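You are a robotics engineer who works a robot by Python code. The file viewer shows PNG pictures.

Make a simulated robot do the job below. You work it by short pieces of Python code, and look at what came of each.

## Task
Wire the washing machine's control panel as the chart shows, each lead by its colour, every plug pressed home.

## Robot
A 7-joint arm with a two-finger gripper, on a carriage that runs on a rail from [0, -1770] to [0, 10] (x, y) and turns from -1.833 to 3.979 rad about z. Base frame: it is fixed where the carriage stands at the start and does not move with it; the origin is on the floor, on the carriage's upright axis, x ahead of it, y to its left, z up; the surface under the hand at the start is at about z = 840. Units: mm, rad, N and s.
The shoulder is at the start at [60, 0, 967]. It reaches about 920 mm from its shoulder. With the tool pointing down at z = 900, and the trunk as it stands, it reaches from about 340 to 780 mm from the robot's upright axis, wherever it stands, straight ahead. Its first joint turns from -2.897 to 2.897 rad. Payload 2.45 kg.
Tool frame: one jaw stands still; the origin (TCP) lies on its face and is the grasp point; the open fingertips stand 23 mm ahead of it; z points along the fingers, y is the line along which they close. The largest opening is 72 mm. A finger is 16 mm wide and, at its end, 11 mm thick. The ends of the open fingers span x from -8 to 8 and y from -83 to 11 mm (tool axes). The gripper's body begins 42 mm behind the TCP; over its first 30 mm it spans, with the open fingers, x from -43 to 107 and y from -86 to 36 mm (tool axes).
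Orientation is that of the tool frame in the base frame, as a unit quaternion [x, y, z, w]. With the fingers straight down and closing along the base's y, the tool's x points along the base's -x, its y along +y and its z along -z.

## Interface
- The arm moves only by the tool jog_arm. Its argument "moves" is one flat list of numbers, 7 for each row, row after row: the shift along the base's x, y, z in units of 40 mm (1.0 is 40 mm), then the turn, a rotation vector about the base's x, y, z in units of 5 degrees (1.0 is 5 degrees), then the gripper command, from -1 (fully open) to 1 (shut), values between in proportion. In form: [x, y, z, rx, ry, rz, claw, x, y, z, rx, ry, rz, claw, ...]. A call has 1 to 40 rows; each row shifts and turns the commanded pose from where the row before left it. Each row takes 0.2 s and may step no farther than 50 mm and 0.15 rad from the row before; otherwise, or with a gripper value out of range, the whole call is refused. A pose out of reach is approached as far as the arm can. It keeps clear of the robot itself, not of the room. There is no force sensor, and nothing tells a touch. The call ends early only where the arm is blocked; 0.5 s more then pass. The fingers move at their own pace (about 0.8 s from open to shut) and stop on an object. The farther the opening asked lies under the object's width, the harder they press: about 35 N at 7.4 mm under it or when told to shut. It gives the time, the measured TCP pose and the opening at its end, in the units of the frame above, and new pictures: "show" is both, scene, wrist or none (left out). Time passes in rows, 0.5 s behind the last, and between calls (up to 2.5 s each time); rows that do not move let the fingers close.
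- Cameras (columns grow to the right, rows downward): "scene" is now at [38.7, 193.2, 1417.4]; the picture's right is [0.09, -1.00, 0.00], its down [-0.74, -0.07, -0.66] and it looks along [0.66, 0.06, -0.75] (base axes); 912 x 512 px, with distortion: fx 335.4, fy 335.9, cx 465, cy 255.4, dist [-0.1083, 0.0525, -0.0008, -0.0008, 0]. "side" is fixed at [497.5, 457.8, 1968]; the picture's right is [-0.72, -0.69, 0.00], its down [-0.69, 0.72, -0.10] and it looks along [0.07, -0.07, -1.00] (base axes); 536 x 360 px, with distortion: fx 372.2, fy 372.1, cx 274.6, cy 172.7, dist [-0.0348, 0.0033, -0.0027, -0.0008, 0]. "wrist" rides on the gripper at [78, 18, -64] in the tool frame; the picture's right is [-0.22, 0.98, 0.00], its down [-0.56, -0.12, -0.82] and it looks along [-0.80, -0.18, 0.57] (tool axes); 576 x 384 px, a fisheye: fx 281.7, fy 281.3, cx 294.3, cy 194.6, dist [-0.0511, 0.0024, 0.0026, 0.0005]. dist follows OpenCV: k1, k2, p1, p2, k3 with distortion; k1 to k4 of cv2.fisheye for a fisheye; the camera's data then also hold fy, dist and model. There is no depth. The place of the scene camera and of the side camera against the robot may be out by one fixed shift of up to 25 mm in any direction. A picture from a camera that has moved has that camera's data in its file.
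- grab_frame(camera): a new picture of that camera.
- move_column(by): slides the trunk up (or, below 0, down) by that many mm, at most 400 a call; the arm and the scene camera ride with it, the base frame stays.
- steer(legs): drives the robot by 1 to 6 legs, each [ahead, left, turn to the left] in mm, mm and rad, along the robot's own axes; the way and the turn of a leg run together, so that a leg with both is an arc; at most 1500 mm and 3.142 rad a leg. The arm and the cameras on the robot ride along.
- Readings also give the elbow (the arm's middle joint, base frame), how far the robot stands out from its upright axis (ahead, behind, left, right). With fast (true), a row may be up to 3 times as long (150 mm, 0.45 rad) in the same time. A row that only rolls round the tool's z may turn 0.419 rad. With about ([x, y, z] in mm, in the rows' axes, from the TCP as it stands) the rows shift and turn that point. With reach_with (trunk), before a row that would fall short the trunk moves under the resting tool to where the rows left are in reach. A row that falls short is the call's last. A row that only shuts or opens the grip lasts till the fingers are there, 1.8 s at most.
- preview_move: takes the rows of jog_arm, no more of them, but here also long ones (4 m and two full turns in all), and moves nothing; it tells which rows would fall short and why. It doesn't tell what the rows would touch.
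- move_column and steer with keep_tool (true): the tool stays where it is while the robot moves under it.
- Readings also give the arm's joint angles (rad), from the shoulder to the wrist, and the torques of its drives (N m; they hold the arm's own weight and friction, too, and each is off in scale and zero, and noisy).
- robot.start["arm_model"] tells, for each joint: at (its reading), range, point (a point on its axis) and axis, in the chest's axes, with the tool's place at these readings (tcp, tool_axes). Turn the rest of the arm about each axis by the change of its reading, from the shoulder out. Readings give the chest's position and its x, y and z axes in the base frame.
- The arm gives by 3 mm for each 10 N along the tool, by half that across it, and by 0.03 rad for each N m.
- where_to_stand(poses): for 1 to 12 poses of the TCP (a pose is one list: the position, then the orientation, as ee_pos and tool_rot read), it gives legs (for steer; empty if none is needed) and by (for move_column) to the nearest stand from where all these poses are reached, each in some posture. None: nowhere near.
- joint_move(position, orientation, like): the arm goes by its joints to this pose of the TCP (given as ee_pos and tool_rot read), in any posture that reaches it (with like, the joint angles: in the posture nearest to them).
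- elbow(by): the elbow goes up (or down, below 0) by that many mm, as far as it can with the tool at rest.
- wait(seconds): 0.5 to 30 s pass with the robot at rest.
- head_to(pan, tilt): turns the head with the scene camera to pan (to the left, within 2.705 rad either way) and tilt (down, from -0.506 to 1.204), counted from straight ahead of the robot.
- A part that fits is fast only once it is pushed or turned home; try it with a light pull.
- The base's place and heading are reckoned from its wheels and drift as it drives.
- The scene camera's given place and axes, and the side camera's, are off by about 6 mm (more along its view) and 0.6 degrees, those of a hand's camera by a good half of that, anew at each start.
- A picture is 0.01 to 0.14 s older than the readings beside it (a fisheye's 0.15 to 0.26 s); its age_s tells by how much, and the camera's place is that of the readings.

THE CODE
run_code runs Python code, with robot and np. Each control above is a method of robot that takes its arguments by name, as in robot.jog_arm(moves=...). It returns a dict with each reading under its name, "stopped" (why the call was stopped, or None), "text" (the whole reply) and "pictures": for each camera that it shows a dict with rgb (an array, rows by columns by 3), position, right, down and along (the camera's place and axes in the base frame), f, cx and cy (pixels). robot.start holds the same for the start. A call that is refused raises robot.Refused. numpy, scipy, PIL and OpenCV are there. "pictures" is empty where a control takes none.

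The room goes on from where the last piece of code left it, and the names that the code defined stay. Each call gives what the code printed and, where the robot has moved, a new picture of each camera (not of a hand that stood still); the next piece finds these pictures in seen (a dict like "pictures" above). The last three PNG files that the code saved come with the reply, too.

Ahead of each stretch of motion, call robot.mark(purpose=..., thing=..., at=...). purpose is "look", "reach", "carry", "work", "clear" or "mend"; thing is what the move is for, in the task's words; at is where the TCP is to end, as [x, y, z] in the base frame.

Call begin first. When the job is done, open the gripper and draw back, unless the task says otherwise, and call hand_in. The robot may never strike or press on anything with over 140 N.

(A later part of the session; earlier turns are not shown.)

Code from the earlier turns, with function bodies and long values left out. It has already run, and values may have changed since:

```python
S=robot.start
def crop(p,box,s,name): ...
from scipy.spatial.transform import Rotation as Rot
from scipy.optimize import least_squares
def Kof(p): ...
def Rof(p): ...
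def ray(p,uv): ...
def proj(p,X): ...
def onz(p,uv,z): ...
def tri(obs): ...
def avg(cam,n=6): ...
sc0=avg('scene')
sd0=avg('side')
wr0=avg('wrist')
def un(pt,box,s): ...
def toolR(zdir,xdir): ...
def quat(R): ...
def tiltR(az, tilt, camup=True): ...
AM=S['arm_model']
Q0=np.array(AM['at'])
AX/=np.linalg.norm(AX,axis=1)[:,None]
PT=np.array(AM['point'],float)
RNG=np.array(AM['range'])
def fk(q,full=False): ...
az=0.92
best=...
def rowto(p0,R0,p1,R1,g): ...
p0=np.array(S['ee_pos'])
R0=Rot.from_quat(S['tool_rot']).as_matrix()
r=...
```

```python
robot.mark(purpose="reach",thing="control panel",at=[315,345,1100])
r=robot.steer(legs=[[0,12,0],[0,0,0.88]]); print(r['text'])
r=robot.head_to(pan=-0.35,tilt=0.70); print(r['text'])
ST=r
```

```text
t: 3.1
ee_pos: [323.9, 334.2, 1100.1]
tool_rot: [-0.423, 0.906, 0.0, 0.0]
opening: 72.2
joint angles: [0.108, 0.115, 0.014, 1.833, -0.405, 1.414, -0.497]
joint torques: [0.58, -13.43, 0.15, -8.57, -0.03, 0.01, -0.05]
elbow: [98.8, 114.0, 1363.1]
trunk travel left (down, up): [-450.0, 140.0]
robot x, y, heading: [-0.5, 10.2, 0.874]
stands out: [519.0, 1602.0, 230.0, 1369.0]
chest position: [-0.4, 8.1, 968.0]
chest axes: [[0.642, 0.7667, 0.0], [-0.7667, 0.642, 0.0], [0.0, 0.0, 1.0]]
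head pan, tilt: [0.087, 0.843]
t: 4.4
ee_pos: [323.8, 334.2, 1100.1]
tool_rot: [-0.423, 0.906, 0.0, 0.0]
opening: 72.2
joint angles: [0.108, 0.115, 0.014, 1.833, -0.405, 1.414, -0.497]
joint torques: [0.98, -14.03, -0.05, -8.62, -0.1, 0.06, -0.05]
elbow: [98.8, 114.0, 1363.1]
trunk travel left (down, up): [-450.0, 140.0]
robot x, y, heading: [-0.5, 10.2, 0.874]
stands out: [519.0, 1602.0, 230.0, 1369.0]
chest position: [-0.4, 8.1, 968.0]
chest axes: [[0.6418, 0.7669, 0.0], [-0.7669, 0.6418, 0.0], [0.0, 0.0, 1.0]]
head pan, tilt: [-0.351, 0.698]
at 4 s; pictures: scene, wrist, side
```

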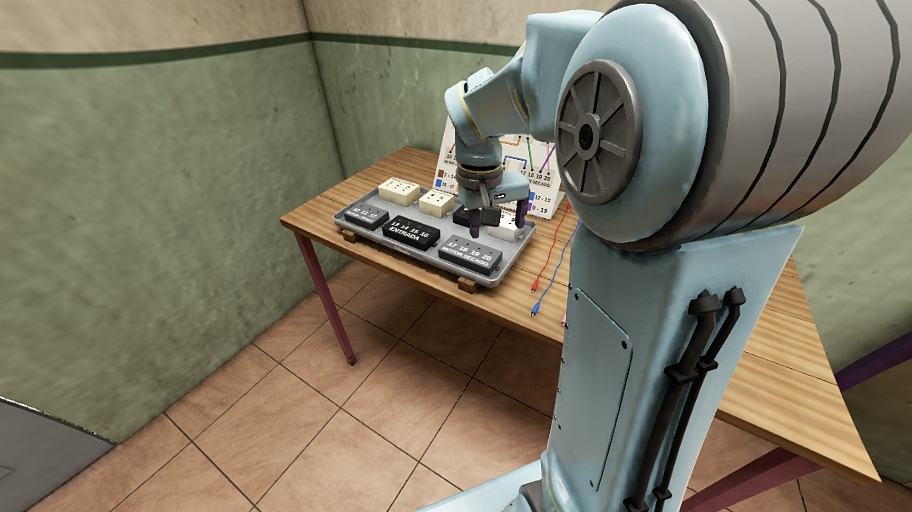

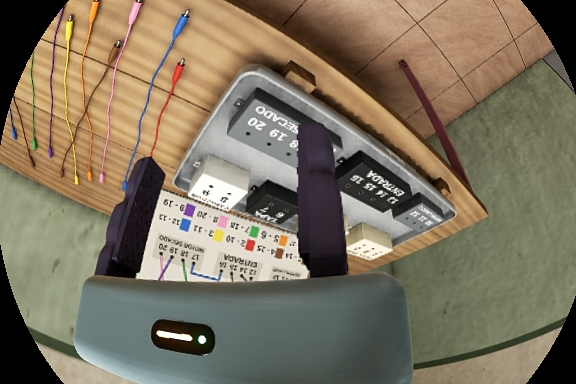

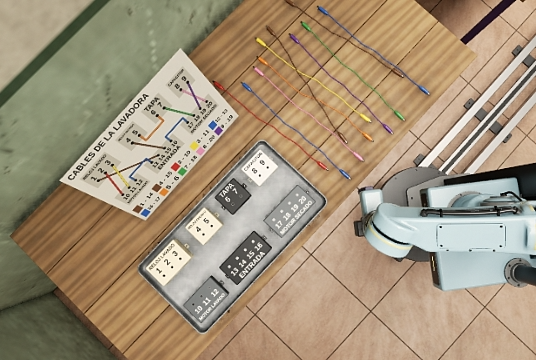

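```python
VIEWS={}
def snap(name,cams=('wrist',),n=4,st=None):
    out={}
    for c in cams:
        p=avg(c,n); out[c]=p
    st=st or ST
    VIEWS[name]=dict(pics=out,p=np.array(st['ee_pos']),R=Rot.from_quat(st['tool_rot']).as_matrix(),q=np.array(st['joint angles']),op=st['opening'])
    return VIEWS[name]
VIEWS['v0']=dict(pics=dict(scene=sc0,side=sd0,wrist=wr0),p=p0,R=R0)
v=snap('v1',('wrist','scene','side'))
g=robot.grab_frame(camera='wrist'); print([k for k in g]); print(g['text'])
for c,p in v['pics'].items(): print(c,p['position'],p['right'],p['down'],p['along'])
def chest(st=None):
    st=st or ST
    return np.array(st['chest position']),np.array(st['chest axes']).T
def ik(p,R,q0,cp=None,q3=0.0,w3=0.05):
    c,C=chest()
    if cp is not None: c=cp
    def f(q):
        pp,RR=fk(q); return np.r_[(c+C@pp-p)/10,Rot.from_matrix(C@RR@R.T).as_rotvec()*20,w3*(q[2]-q3)]
    s=least_squares(f,q0); return s.x,np.linalg.norm(s.fun[:6])
def wrap(q): return (q+np.pi)%(2*np.pi)-np.pi
poses=dict(pick12=([503,165,865],tiltR(np.pi,np.radians(12),False)),pick33=([503,165,865],tiltR(np.pi,np.radians(33),False)),
 pick33n=([415,170,865],tiltR(np.pi,np.radians(33),False)),
 far33=([815,170,865],tiltR(0,np.radians(33),False)),
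 s1=([590,775,945],tiltR(0.92,np.radians(78))),s4=([590,630,950],tiltR(0.8,np.radians(57))),s9=([590,380,950],tiltR(0.55,np.radians(57))),s20=([480,380,935],tiltR(0.65,np.radians(57))),
 hang=([345,700,720],tiltR(0.1,np.radians(57))))
for cz in (968,1100):
  for k,(p,R) in poses.items():
    out=[]
    for w in ([0,1.2,2.6],[0,-1.2,2.6],[2.8,1.2,0],[-2.8,-1.2,0]):
        q,e=ik(np.array(p,float),R,np.r_[0,0.6,0,1.2,w],cp=np.array([-.4,8.1,cz])); q=wrap(q)
        if not any(np.abs(q-o).max()<0.05 for o in out): out.append(q); print(cz,k,q,round(e,2))
```

```text
['stopped', 'text', 'taken', 'pictures']
taken
wrist [ 260.9  285.8 1165.4] [-0.61  0.79 -0.  ] [0.45 0.35 0.82] [ 0.65  0.5  -0.57]
scene [ -86.   134.5 1432.4] [ 0.5  -0.87  0.  ] [-0.56 -0.32 -0.77] [ 0.66  0.38 -0.64]
side [ 497.5  457.8 1968. ] [-0.72 -0.69  0.  ] [-0.69  0.72 -0.1 ] [ 0.07 -0.07 -1.  ]
968 pick12 [ 0.66  0.65  0.    1.79 -0.23  1.05  3.04] 0.0
968 pick12 [ 0.66  0.65  0.    1.79 -2.8  -1.05  0.46] 0.0
968 pick33 [ 0.68  0.81  0.    1.56 -0.37  1.61  2.8 ] 0.0
968 pick33 [ 0.68  0.81  0.    1.56 -2.55 -1.61  0.62] 0.0
968 pick33n [ 0.64  0.66  0.    1.9  -0.24  1.36  2.9 ] 0.0
968 pick33n [ 0.64  0.66  0.    1.9  -2.61 -1.36  0.53] 0.0
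968 far33 [ 0.7   1.09  0.    0.92 -0.34  0.66  0.12] 0.0
968 far33 [ 0.7   1.09  0.    0.92  3.14 -0.66 -2.69] 0.0
968 s1 [-0.04  1.37  0.    0.41 -1.52 -0.   -1.62] 0.0
968 s1 [-0.04  1.37  0.    0.41  1.64  0.    1.5 ] 0.0
968 s4 [ 0.07  0.92  0.    1.18 -0.18  0.05 -2.98] 0.0
968 s4 [ 0.07  0.92  0.    1.18  2.98 -0.05  0.19] 0.0
968 s9 [ 0.35  0.6   0.    1.89  0.04 -0.39 -3.  ] 0.0
968 s9 [ 0.35  0.6   0.    1.89  2.99  0.39 -0.06] 0.0
968 s20 [ 0.24  0.48  0.    2.21  0.13 -0.64 -2.96] 0.0
968 s20 [ 0.24  0.48  0.    2.21  2.95  0.64 -0.15] 0.0
968 hang [-0.46  1.32  0.    1.08  2.07 -1.1   2.53] 0.0
968 hang [-0.46  1.32  0.    1.08 -1.67  1.1  -1.21] 0.0
1100 pick12 [ 0.66  0.91  0.    1.8  -0.12  0.75  3.1 ] 0.0
1100 pick12 [ 0.66  0.91  0.    1.8  -2.87 -0.75  0.35] 0.0
1100 pick33 [ 0.68  1.04  0.    1.54 -0.26  1.33  2.88] 0.0
1100 pick33 [ 0.68  1.04  0.    1.54 -2.65 -1.33  0.49] 0.0
1100 pick33n [ 0.64  0.93  0.    1.88 -0.12  1.05  2.96] 0.0
1100 pick33n [ 0.64  0.93  0.    1.88 -2.69 -1.05  0.38] 0.0
1100 far33 [ 0.7   1.3   0.    0.89 -0.36  0.46  0.25] 0.0
1100 far33 [ 0.7   1.3   0.    0.89  3.02 -0.46 -2.66] 0.0
1100 s1 [-0.04  1.64  0.03  0.21 -0.   -0.08 -3.14] 0.55
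1100 s1 [-0.04  1.64  0.    0.21 -0.02 -0.08 -3.08] 0.55
1100 s1 [-0.04  1.64  0.02  0.21  3.09  0.08 -0.01] 0.55
1100 s4 [ 0.07  1.12  0.    1.2   0.09 -0.2  -3.13] 0.0
1100 s4 [ 0.07  1.12  0.    1.2   3.13  0.2  -0.08] 0.0
1100 s9 [ 0.35  0.86  0.    1.9   0.15 -0.71 -2.94] 0.0
1100 s9 [ 0.35  0.86  0.    1.9   2.93  0.71 -0.17] 0.0
1100 s20 [ 0.24  0.81  0.    2.21  0.25 -1.03 -2.86] 0.0
1100 s20 [ 0.24  0.81  0.    2.21  2.84  1.03 -0.27] 0.0
1100 hang [-0.46  1.65  0.    0.75  2.07 -1.1   2.53] 0.0
1100 hang [-0.46  1.65  0.    0.75 -1.67  1.1  -1.21] 0.0
at 4 s; pictures: none, as the robot has not moved
```

```python
from scipy.interpolate import PchipInterpolator
def ori(az,tilt,roll):  # degrees; roll 0: camera on the under side / toward the robot
    return tiltR(np.radians(az),np.radians(tilt),False)@Rot.from_rotvec([0,0,np.radians(roll)]).as_matrix()
def gcmd(op): return float(np.clip(1-2*op/72.,-1,1))
CMD=dict(p=np.array(ST['ee_pos']),R=Rot.from_quat(ST['tool_rot']).as_matrix(),g=-1.0,a=np.array([np.degrees(0.874),0,0]))
def pose_of(st): return np.array(st['ee_pos']),Rot.from_quat(st['tool_rot']).as_matrix()
def plan(wps,v=45.,w=0.135,ease=True,c=None):
    # wps: list of (p,(az,tilt,roll),g); smooth path from the commanded pose
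    c=c or CMD
    W=[np.r_[c['p'],c['a'],c['g']]]+[np.r_[p,a,g] for p,a,g in wps]; W=np.array(W,float)
    seg=[max(np.linalg.norm(b[:3]-a[:3])/v,np.radians(np.linalg.norm((b[3:6]-a[3:6])))/w*0.8,1e-3) for a,b in zip(W[:-1],W[1:])]
    t=np.r_[0,np.cumsum(seg)]
    f=PchipInterpolator(t,W) if len(W)>2 else (lambda s: W[0]+np.outer(np.asarray(s)/t[-1],W[1]-W[0]))
    s=np.linspace(0,t[-1],400); X=f(s); Rs=Rot.from_matrix(np.array([ori(*x[3:6]) for x in X]))
    dp=np.linalg.norm(np.diff(X[:,:3],axis=0),axis=1); dr=(Rs[1:]*Rs[:-1].inv()).magnitude()
    cost=np.r_[0,np.cumsum(np.maximum(np.maximum(dp/v,dr/w),1e-6))]; L=cost[-1]
    if ease and L>1.5:
        n=int(np.ceil(L+1.0)); wt=np.ones(n); wt[0]=0.6; wt[-1]=0.4
    else:
        n=max(1,int(np.ceil(L))); wt=np.ones(n)
    u=np.cumsum(wt)/wt.sum()*L; X=f(np.interp(u,cost,s)); X[-1]=W[-1]
    rows=[];pp=c['p'];RR=c['R']
    for x in X:
        R=ori(*x[3:6]); rows.append(rowto(pp,RR,x[:3],R,float(np.clip(x[6],-1,1)))); pp=x[:3];RR=R
    return rows,dict(p=pp.copy(),R=RR,g=float(W[-1][6]),a=W[-1][3:6].copy())
def flat(rows): return [float(x) for r in rows for x in r]
def prev(wps,**k):
    rows,c=plan(wps,**k)
    if len(rows)>40: return 'too long %d'%len(rows)
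    return len(rows),robot.preview_move(moves=flat(rows))['text']
print(np.abs(ori(*CMD['a'])-CMD['R']).max())
for roll in (180,-180):
    print(roll,prev([([520,680,1060],(50,55,roll),-1)]))
    print(roll,prev([([520,680,1060],(50,55,roll),-1),([490,430,1050],(25,40,roll),-1),([503,165,865],(-8,-12,roll),-1)]))
```

```text
0.00029380256341171584
180 (26, 'every row is in reach')
180 (40, 'every row is in reach')
-180 (26, 'every row is in reach')
-180 (40, 'every row is in reach')
at 4 s; pictures: scene, wrist, side
```

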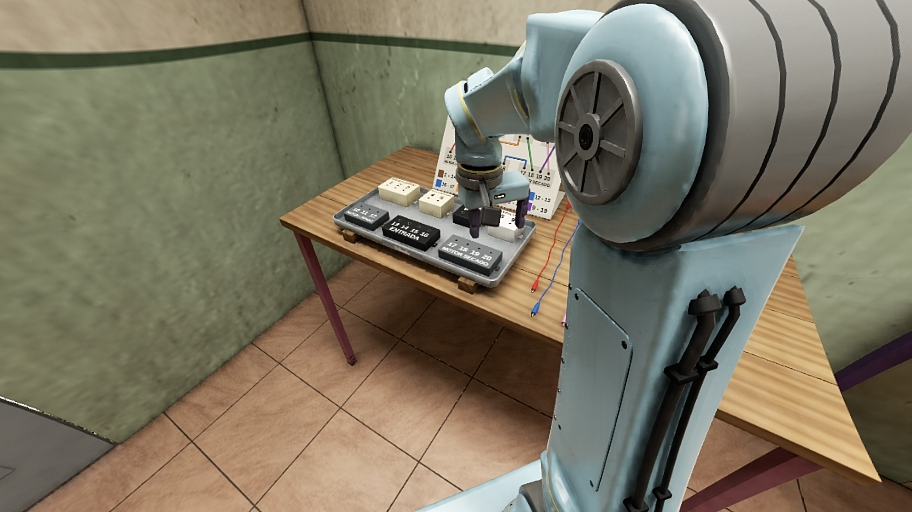

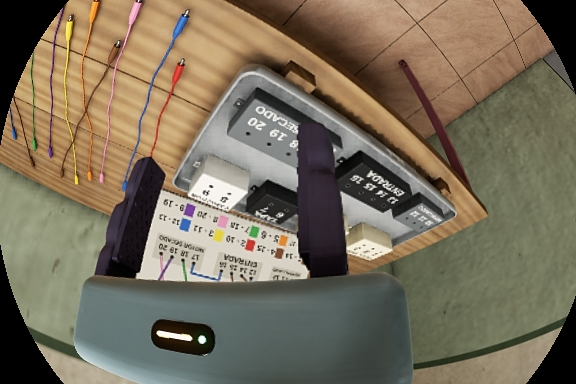

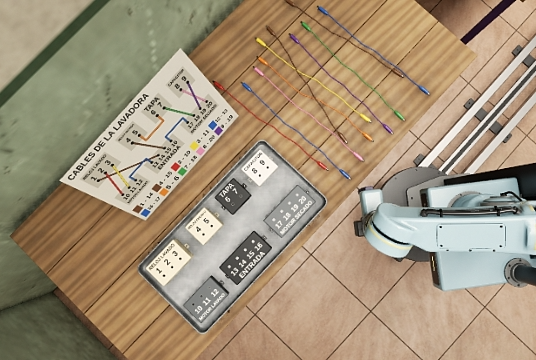

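```python
def sim(wps,q,c=None,verbose=True,cp=None):
    c=dict(c or CMD); cc,C=chest()
    if cp is not None: cc=cp
    q=np.array(q,float)
    for wp in wps:
        rows,c2=plan([wp],c=c); p=c['p'].copy();R=c['R'].copy(); mx=0
        for r in rows:
            p=p+np.array(r[:3])*40; R=Rot.from_rotvec(np.array(r[3:6])*5,degrees=True).as_matrix()@R
            qp=q.copy()
            def f(x):
                pp,RR=fk(x); return np.r_[(cc+C@pp-p)/2,Rot.from_matrix(C@RR@R.T).as_rotvec()*100,0.3*(x-qp),0.05*x[2],2*np.maximum(0,x-RNG[:,1]+0.2),2*np.maximum(0,RNG[:,0]+0.2-x)]
            s=least_squares(f,q,bounds=(RNG[:,0]-1e-3,RNG[:,1]+1e-3)); q=s.x; mx=max(mx,np.abs(q-qp).max())
        c=c2
        if verbose: print(wp[0],wp[1],q,'err %.1f step %.2f'%(np.linalg.norm(s.fun[:6]),mx))
    return q
for roll in (180,-180):
    sim([([520,680,1060],(50,55,roll),-1),([490,430,1050],(25,40,roll),-1),([503,165,865],(-8,-12,roll),-1),([480,300,1250],(20,60,roll),-1),([450,650,1200],(50,75,roll),-1),([590,775,945],(52,78,roll),-1)],ST['joint angles'])
```

```text
[520, 680, 1060] (50, 55, 180) [-0.26  0.84 -0.46  1.05  0.57  0.44  2.63] err 0.0 step 0.15
[490, 430, 1050] (25, 40, 180) [-0.53  0.51 -0.9   1.77  0.5   0.45  2.8 ] err 0.0 step 0.15
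[503, 165, 865] (-8, -12, 180) [ 0.18  0.78 -0.73  1.8   0.29  1.23  2.61] err 0.0 step 0.12
[480, 300, 1250] (20, 60, 180) [-1.25  0.25 -1.81  1.82  0.37  0.41  2.78] err 0.0 step 0.18
[450, 650, 1200] (50, 75, 180) [-0.29  0.51 -0.27  1.37  0.61 -0.04  2.69] err 0.0 step 0.22
[590, 775, 945] (52, 78, 180) [-0.06  1.37 -0.05  0.41  0.43  0.    2.76] err 0.0 step 0.24
[520, 680, 1060] (50, 55, -180) [ 0.12  0.83  0.36  1.05 -0.85  0.45 -2.7 ] err 0.0 step 0.10
[490, 430, 1050] (25, 40, -180) [ 0.2   0.37  0.11  1.77 -0.79  0.47 -2.39] err 0.0 step 0.15
[503, 165, 865] (-8, -12, -180) [ 1.01  0.71  0.5   1.8  -0.58  1.08 -2.81] err 0.0 step 0.14
[480, 300, 1250] (20, 60, -180) [ 0.84 -0.03  0.53  1.82 -0.62  0.41 -2.63] err 0.0 step 0.11
[450, 650, 1200] (50, 75, -180) [ 0.18  0.54  0.5   1.37 -1.91  0.36 -1.58] err 0.0 step 0.24
[590, 775, 945] (52, 78, -180) [ 0.04  1.39  0.46  0.41 -1.86  0.13 -1.79] err 0.0 step 0.46
at 4 s; pictures: none, as the robot has not moved
```

```python
LOG=[]
def go(wps,v=45.,w=0.135,ease=True,hold=0,quiet=False,**kw):
    global ST,CMD
    rows,c=plan(wps,v=v,w=w,ease=ease)
    rows+= [[0]*6+[c['g']]]*hold
    for i in range(0,len(rows),40):
        r=robot.jog_arm(moves=flat(rows[i:i+40]),**kw); ST=r
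        if r['stopped']: break
    CMD=c
    p,R=pose_of(r); e=Rot.from_matrix(R@c['R'].T).as_rotvec(degrees=True)
    LOG.append((r['t'],c,p,R))
    if r['stopped']: print('STOPPED',r['stopped']); print(r['text'])
    if not quiet: print('t',r['t'],'n',len(rows),'pos',p,'err',p-c['p'],'rot err',e,'op',r['opening'],'q',np.array(r['joint angles']),'chestz',r['chest position'][2])
    return r
robot.mark(purpose="look",thing="control panel sockets",at=[520,680,1050])
go([([450,560,1060],(50,25,-70),-1)]); snap('v2',('wrist','scene','side'))
go([([520,690,1040],(50,55,-180),-1)]); snap('v3',('wrist','scene','side'))
crop(VIEWS['v2']['pics']['wrist'],(0,0,576,384),2,'a.png')
crop(VIEWS['v3']['pics']['wrist'],(0,0,576,384),2,'b.png')
```

```text
t 7.0 n 11 pos [ 450.3  561.4 1060.6] err [0.3 1.4 0.6] rot err [-0.24 -0.12  0.25] op 72.2 q [ 0.11  0.59  0.23  1.28 -0.46  0.99 -1.34] chestz 968.0
t 10.6 n 16 pos [ 519.4  691.3 1042.9] err [-0.6  1.3  2.9] rot err [-0.13  0.11  0.13] op 72.2 q [ 0.13  0.88  0.43  1.03 -0.99  0.47 -2.63] chestz 968.0
at 11 s; pictures: scene, wrist, side, a.png, b.png
```

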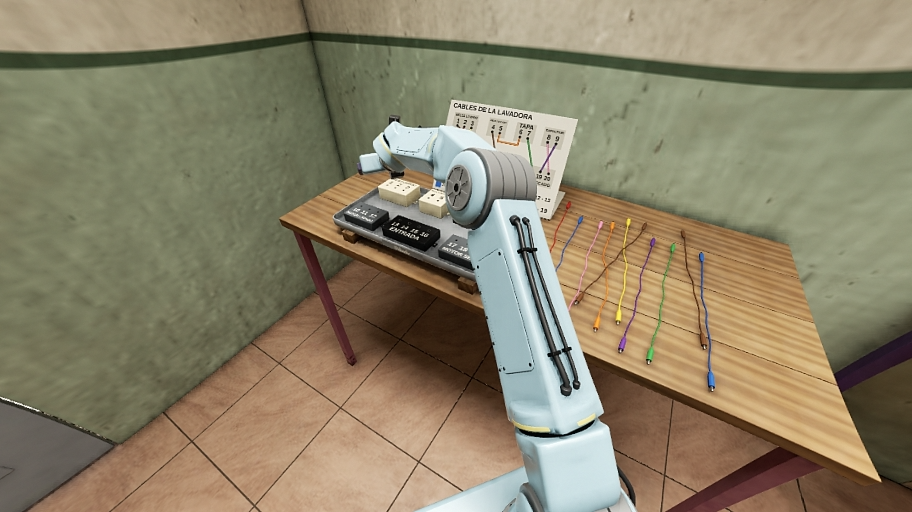

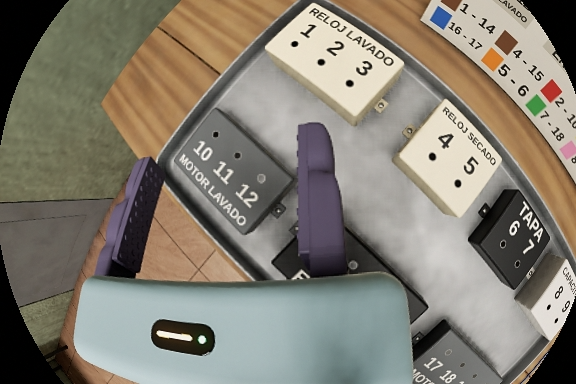

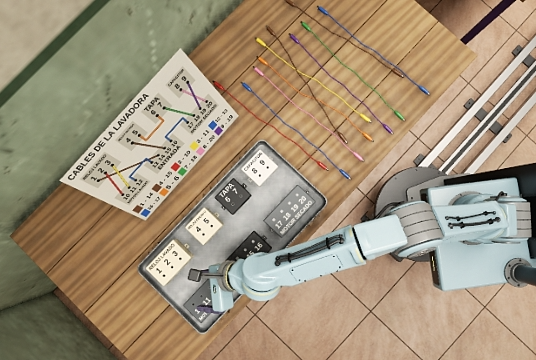

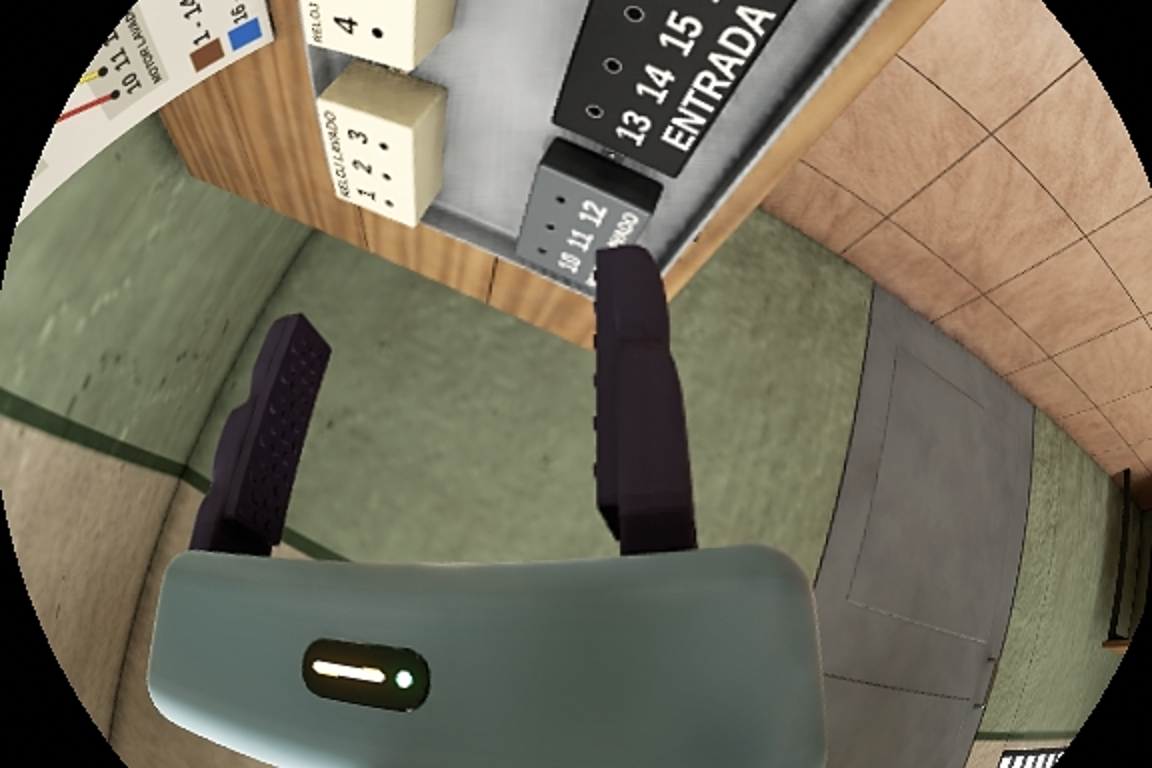

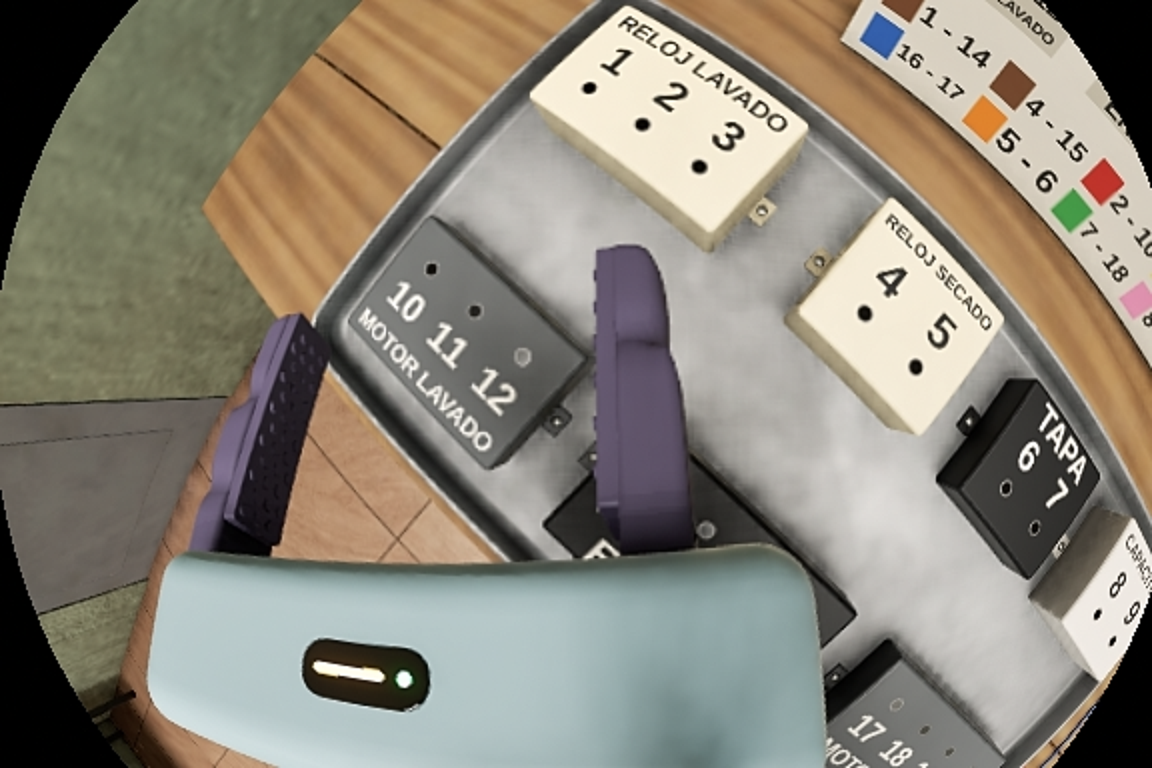

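```python
def campose_tool(v):
    p=v['pics']['wrist']; return v['R'].T@(p['position']-v['p']), v['R'].T@Rof(p)
for k in VIEWS: t,Rc=campose_tool(VIEWS[k]); print(k,t,Rot.from_matrix(Rc).as_rotvec(degrees=True))
robot.mark(purpose="reach",thing="brown lead, near plug",at=[503,165,865])
go([([490,470,1030],(20,45,-180),-0.3)]); snap('v4',('wrist','scene','side'))
go([([500,165,990],(-8,10,-180),0.3)]); snap('v5',('wrist','scene','side'))
for k in ('v4','v5'): t,Rc=campose_tool(VIEWS[k]); print(k,t,Rot.from_matrix(Rc).as_rotvec(degrees=True))
crop(VIEWS['v4']['pics']['wrist'],(0,0,576,384),2,'a.png')
crop(VIEWS['v5']['pics']['wrist'],(0,0,576,384),2,'b.png')
```

```text
v0 [ 77.3  18.4 -64.9] [-39.1  -48.64  93.68]
v1 [ 77.49  17.15 -65.3 ] [-39.1  -48.74  93.61]
v2 [ 79.14  15.31 -64.56] [-39.11 -48.92  93.69]
v3 [ 77.27  17.59 -63.42] [-38.95 -48.76  93.54]
t 12.5 n 6 pos [ 490.2  471.2 1032.2] err [0.2 1.2 2.2] rot err [0.18 0.02 0.02] op 46.9 q [ 0.01  0.45 -0.03  1.73 -1.09  0.47 -1.96] chestz 968.0
t 15.0 n 8 pos [498.2 165.6 992.7] err [-1.8  0.6  2.7] rot err [ 0.03  0.11 -0.17] op 25.7 q [ 0.76  0.33  0.19  1.91 -0.43  0.88 -2.81] chestz 968.0
v4 [ 79.74  17.55 -64.01] [-38.99 -48.79  93.66]
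v5 [ 78.58  14.89 -64.16] [-38.88 -48.63  93.63]
at 15 s; pictures: scene, wrist, side, a.png, b.png
```

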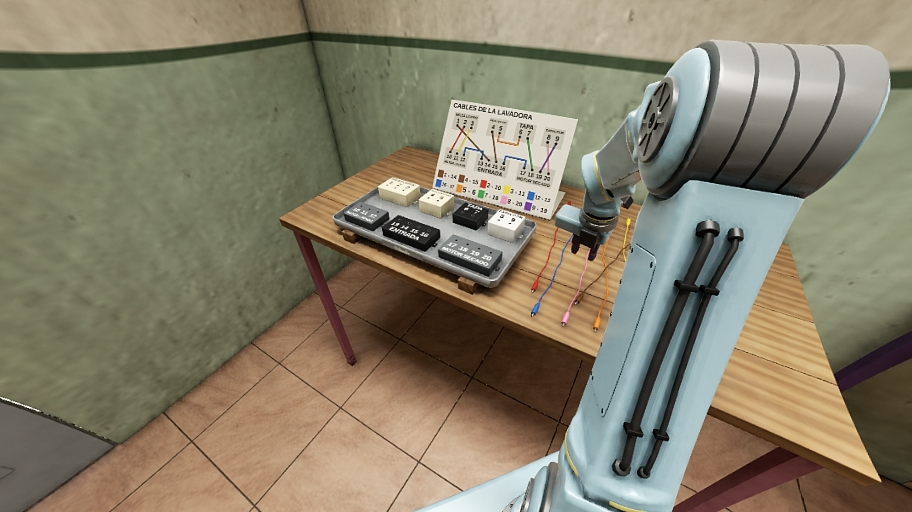

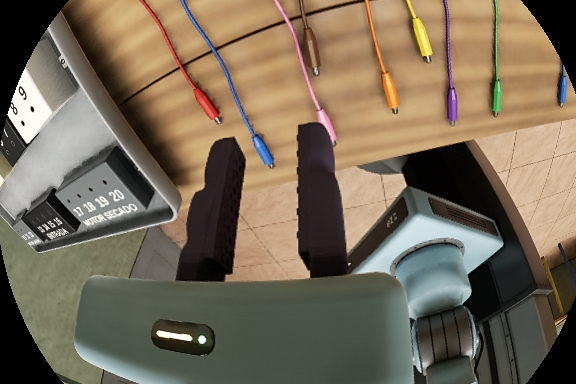

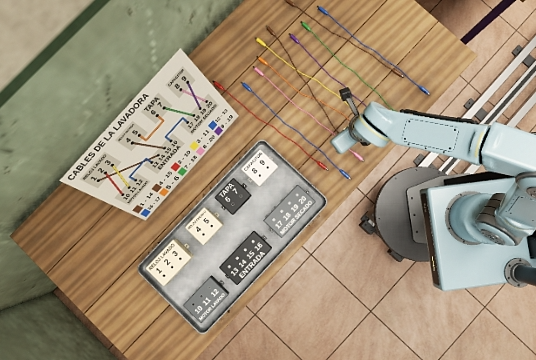

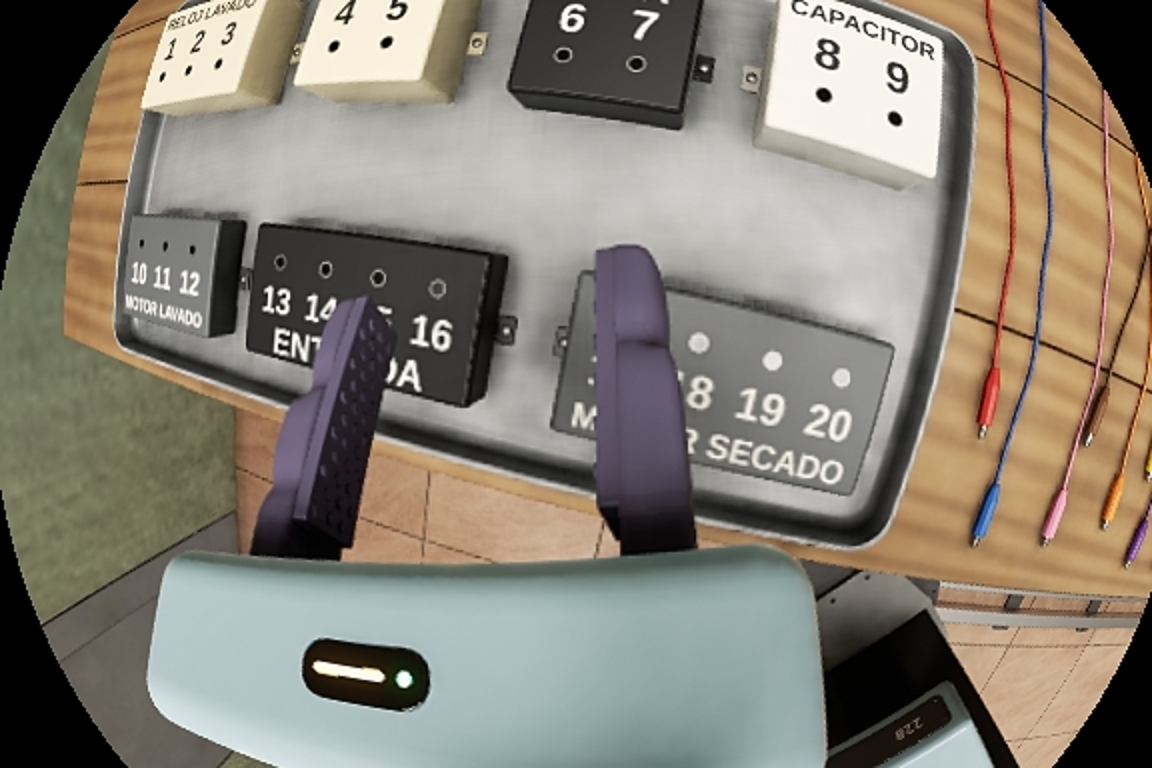

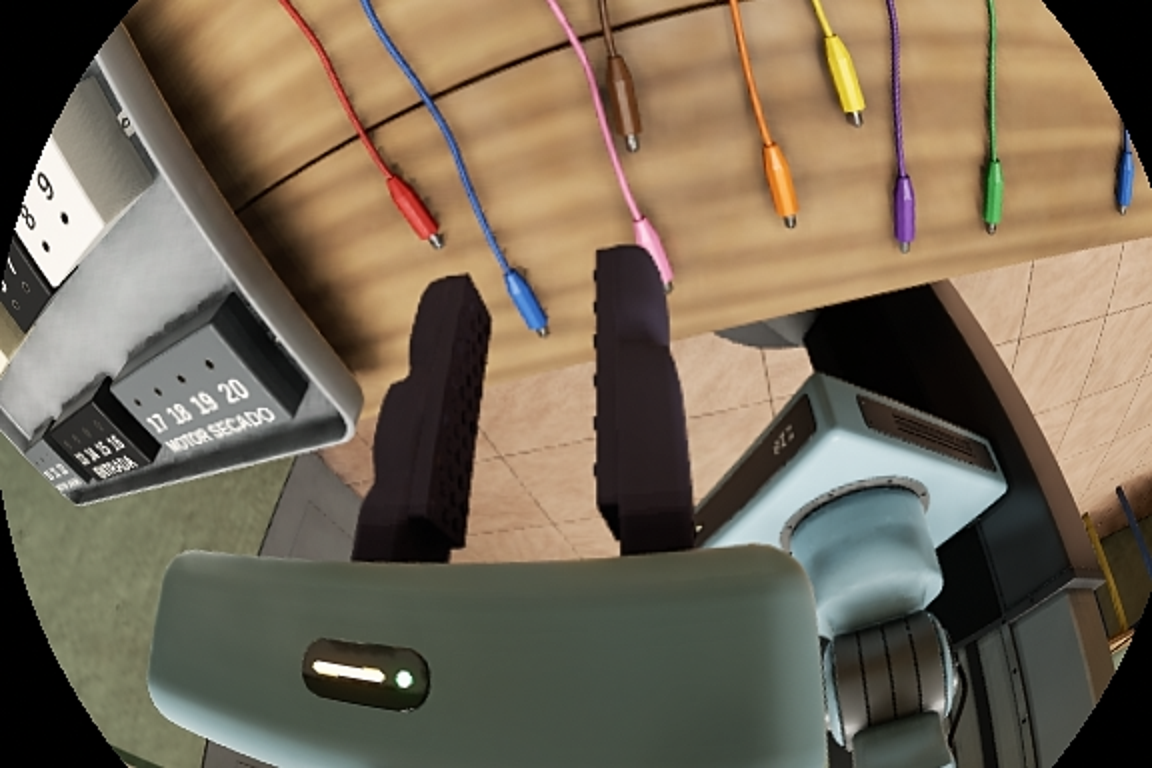

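```python
r=robot.wait(seconds=0.5); print(r['text'])
g=robot.grab_frame(camera='wrist')['pictures']['wrist']
print(g['position'],VIEWS['v5']['pics']['wrist']['position'],CMD['p'])
p,R=pose_of(r); print(R.T@(g['position']-p),Rot.from_matrix(R.T@Rof(g)).as_rotvec(degrees=True))
print(np.array(g['right']).tolist(), r['tool_rot'])
crop(VIEWS['v5']['pics']['wrist'],(270,10,470,150),7,'a.png')
crop(VIEWS['v2']['pics']['scene'],(330,80,490,220),6,'b.png')
crop(VIEWS['v5']['pics']['scene'],(530,160,660,290),7,'c.png')
```

```text
t: 15.5
ee_pos: [498.1, 165.7, 992.8]
tool_rot: [0.994, -0.071, 0.086, 0.006]
opening: 25.7
joint angles: [0.763, 0.328, 0.194, 1.911, -0.428, 0.883, -2.812]
joint torques: [0.88, -17.85, 1.09, -7.28, 0.09, -0.11, -0.04]
elbow: [202.9, 77.2, 1339.3]
trunk travel left (down, up): [-450.0, 140.0]
robot x, y, heading: [-0.5, 10.2, 0.874]
stands out: [515.0, 1602.0, 230.0, 1369.0]
chest position: [-0.4, 8.1, 968.0]
chest axes: [[0.6418, 0.7669, 0.0], [-0.7669, 0.6418, 0.0], [0.0, 0.0, 1.0]]
head pan, tilt: [-0.351, 0.698]
[ 561.7  141.6 1069.4] [ 561.8  141.4 1069.4] [500. 165. 990.]
[ 78.55  14.8  -64.07] [-38.88 -48.62  93.61]
[-0.3493, -0.9362, -0.0393] [0.994, -0.071, 0.086, 0.006]
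at 15 s; pictures: scene, wrist, side, a.png, b.png, c.png
```

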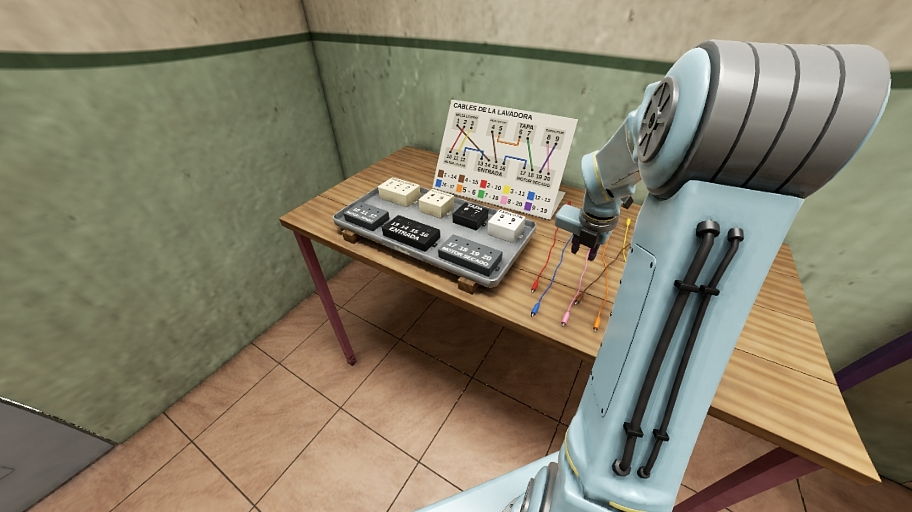

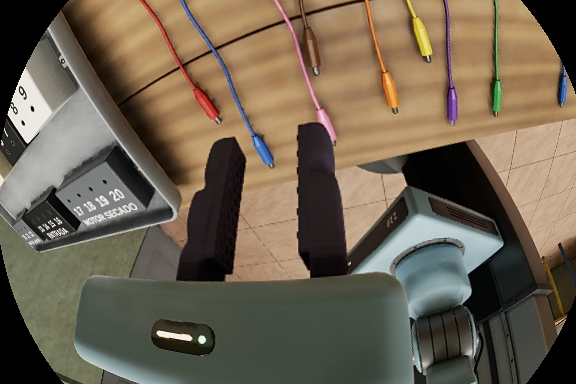

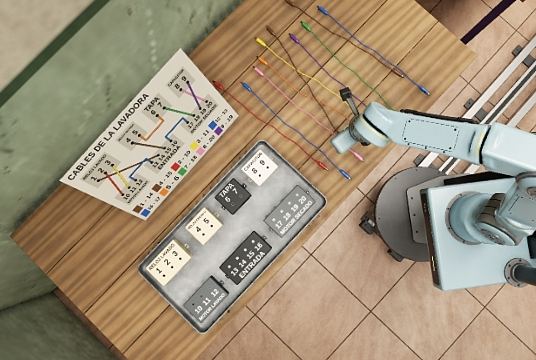

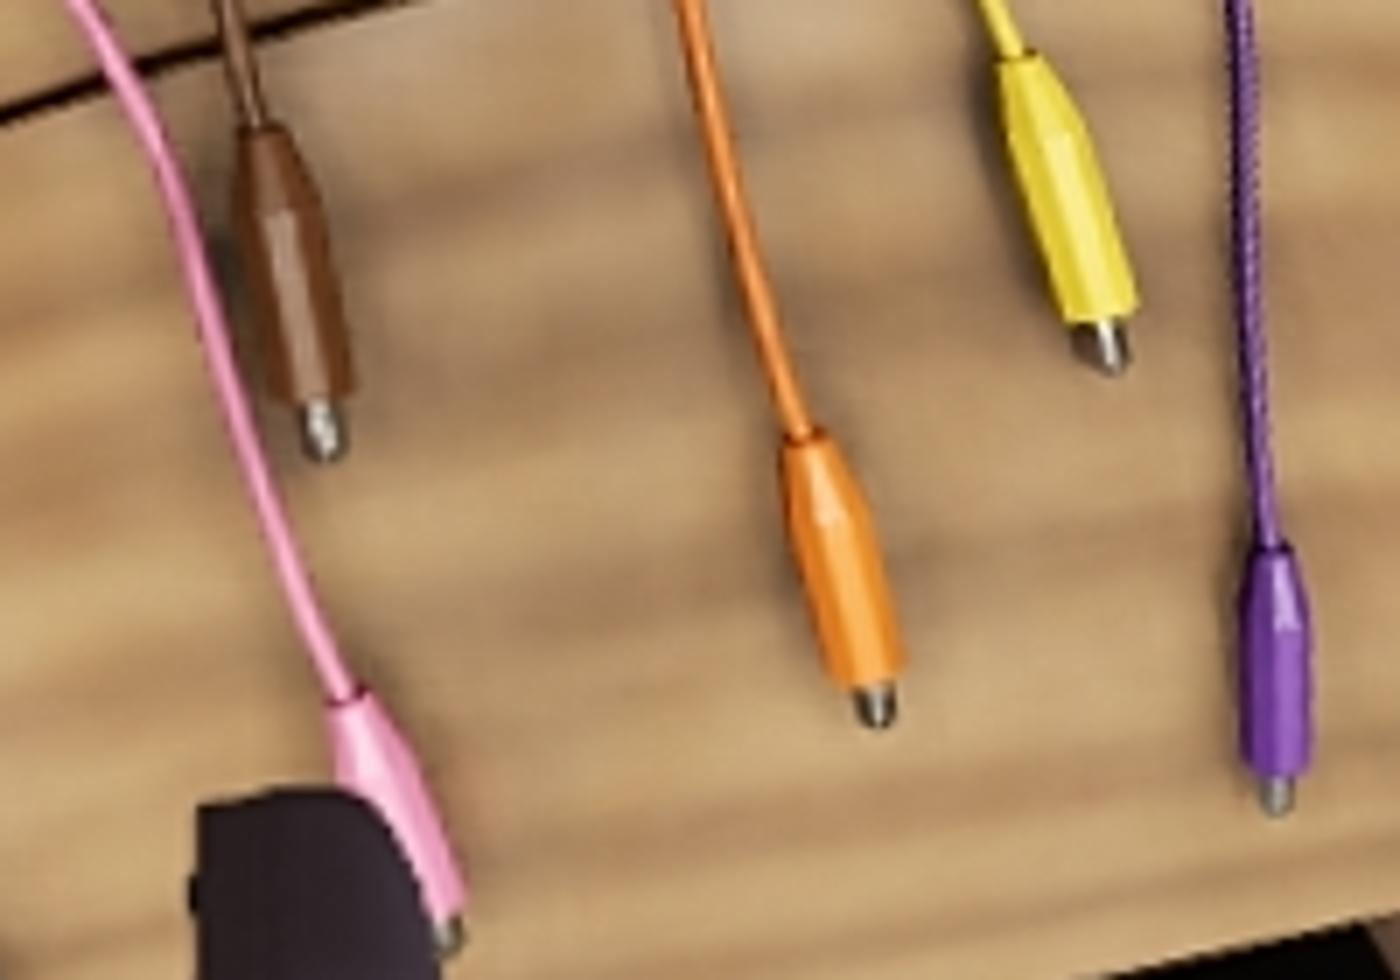

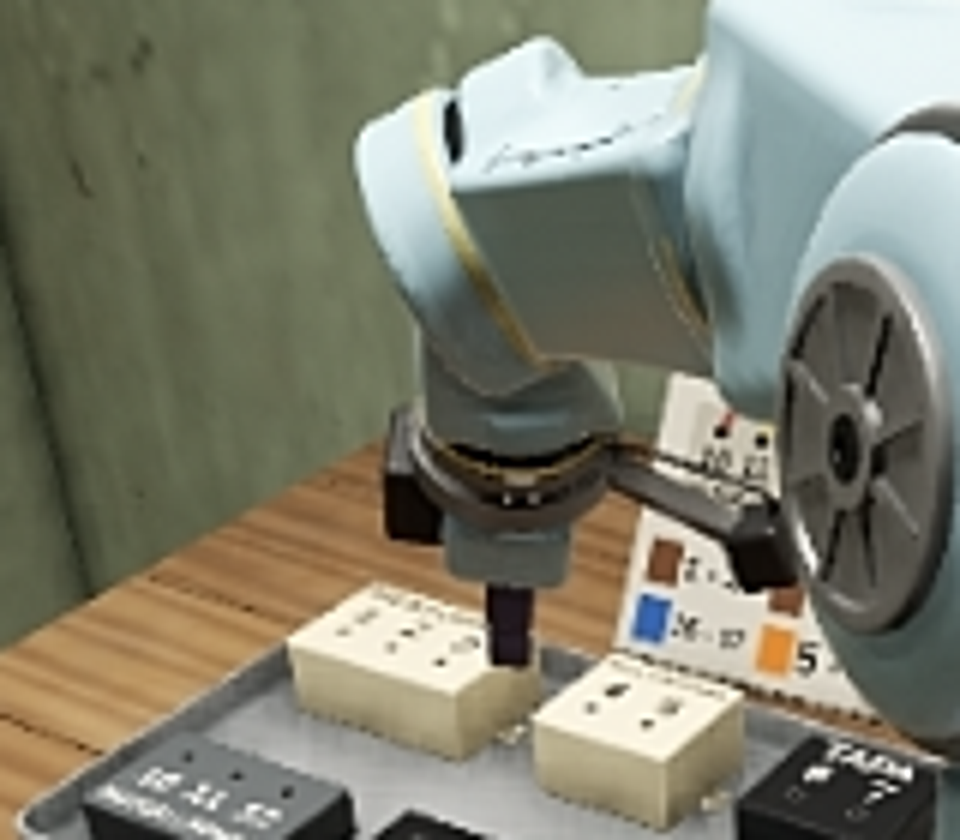

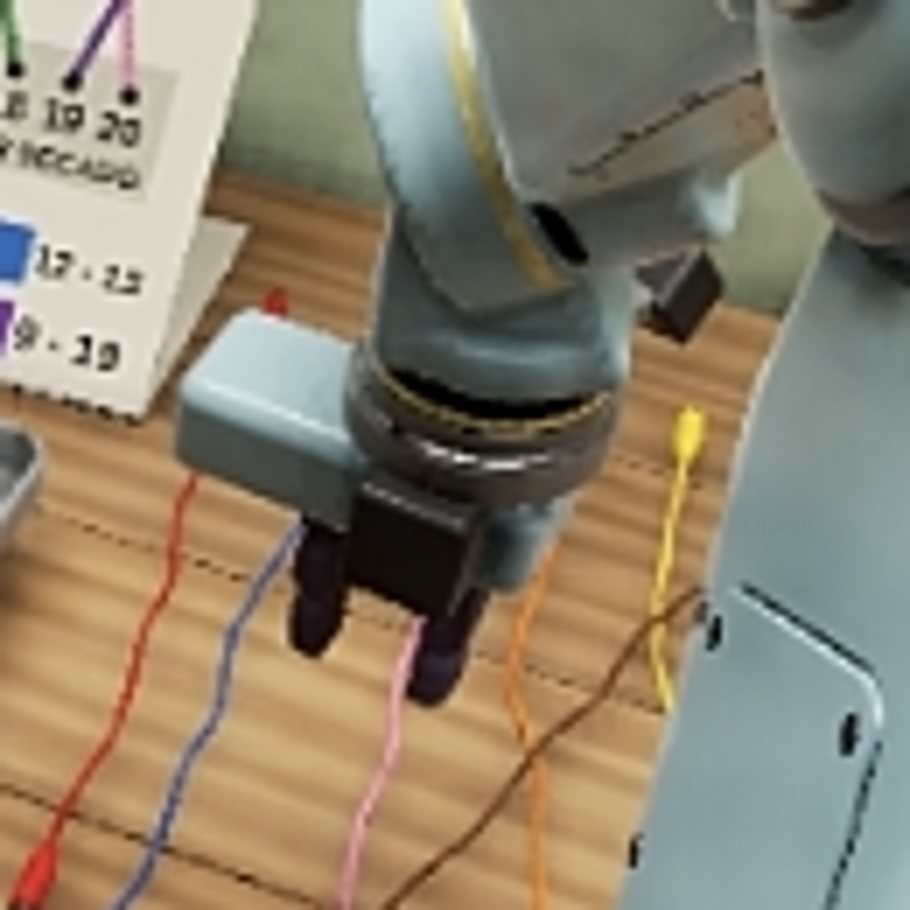

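```python
ks=['v0','v1','v2','v3','v4','v5']
A=[];b=[]
for k in ks:
    v=VIEWS[k]; A.append(np.c_[v['R'],np.eye(3)]); b.append(v['pics']['wrist']['position']-v['p'])
x,*_=np.linalg.lstsq(np.vstack(A),np.concatenate(b),rcond=None); print(x,(np.vstack(A)@x-np.concatenate(b)).reshape(-1,3))
c,C=chest()
for k in ks[1:]:
    v=VIEWS[k]; pp,RR=fk(v['q']); print(k,c+C@pp-v['p'],Rot.from_matrix(C@RR@v['R'].T).as_rotvec(degrees=True), v['pics']['wrist']['position']-(c+C@pp)-v['R']@np.array([78,18,-64]))
crop(VIEWS['v1']['pics']['wrist'],(180,90,440,270),5,'a.png')
crop(VIEWS['v5']['pics']['scene'],(330,170,550,295),6,'b.png')
```

```text
[ 78.62  17.11 -66.26   1.43   1.08  -1.47] [[ 0.11 -0.21 -0.11]
 [ 0.74  0.2  -0.51]
 [-0.76  0.19 -0.57]
 [ 0.07  0.2   1.26]
 [-0.96  0.68 -0.68]
 [ 0.8  -1.06  0.6 ]]
v1 [-1.14  0.59  1.24] [-0.03  0.07 -0.01] [ 2.12 -0.75  0.06]
v2 [0.08 0.55 1.17] [ 0.03  0.01 -0.05] [ 2.54 -0.52  0.24]
v3 [ 1.12 -0.69 -0.41] [-0.06 -0.    0.04] [-1.4   1.   -0.51]
v4 [-0.28  0.07  2.2 ] [ 0.08 -0.09 -0.06] [ 1.27  0.78 -0.96]
v5 [0.29 1.13 0.28] [ 0.02 -0.22  0.17] [ 0.69  1.86 -0.02]
at 15 s; pictures: a.png, b.png
```

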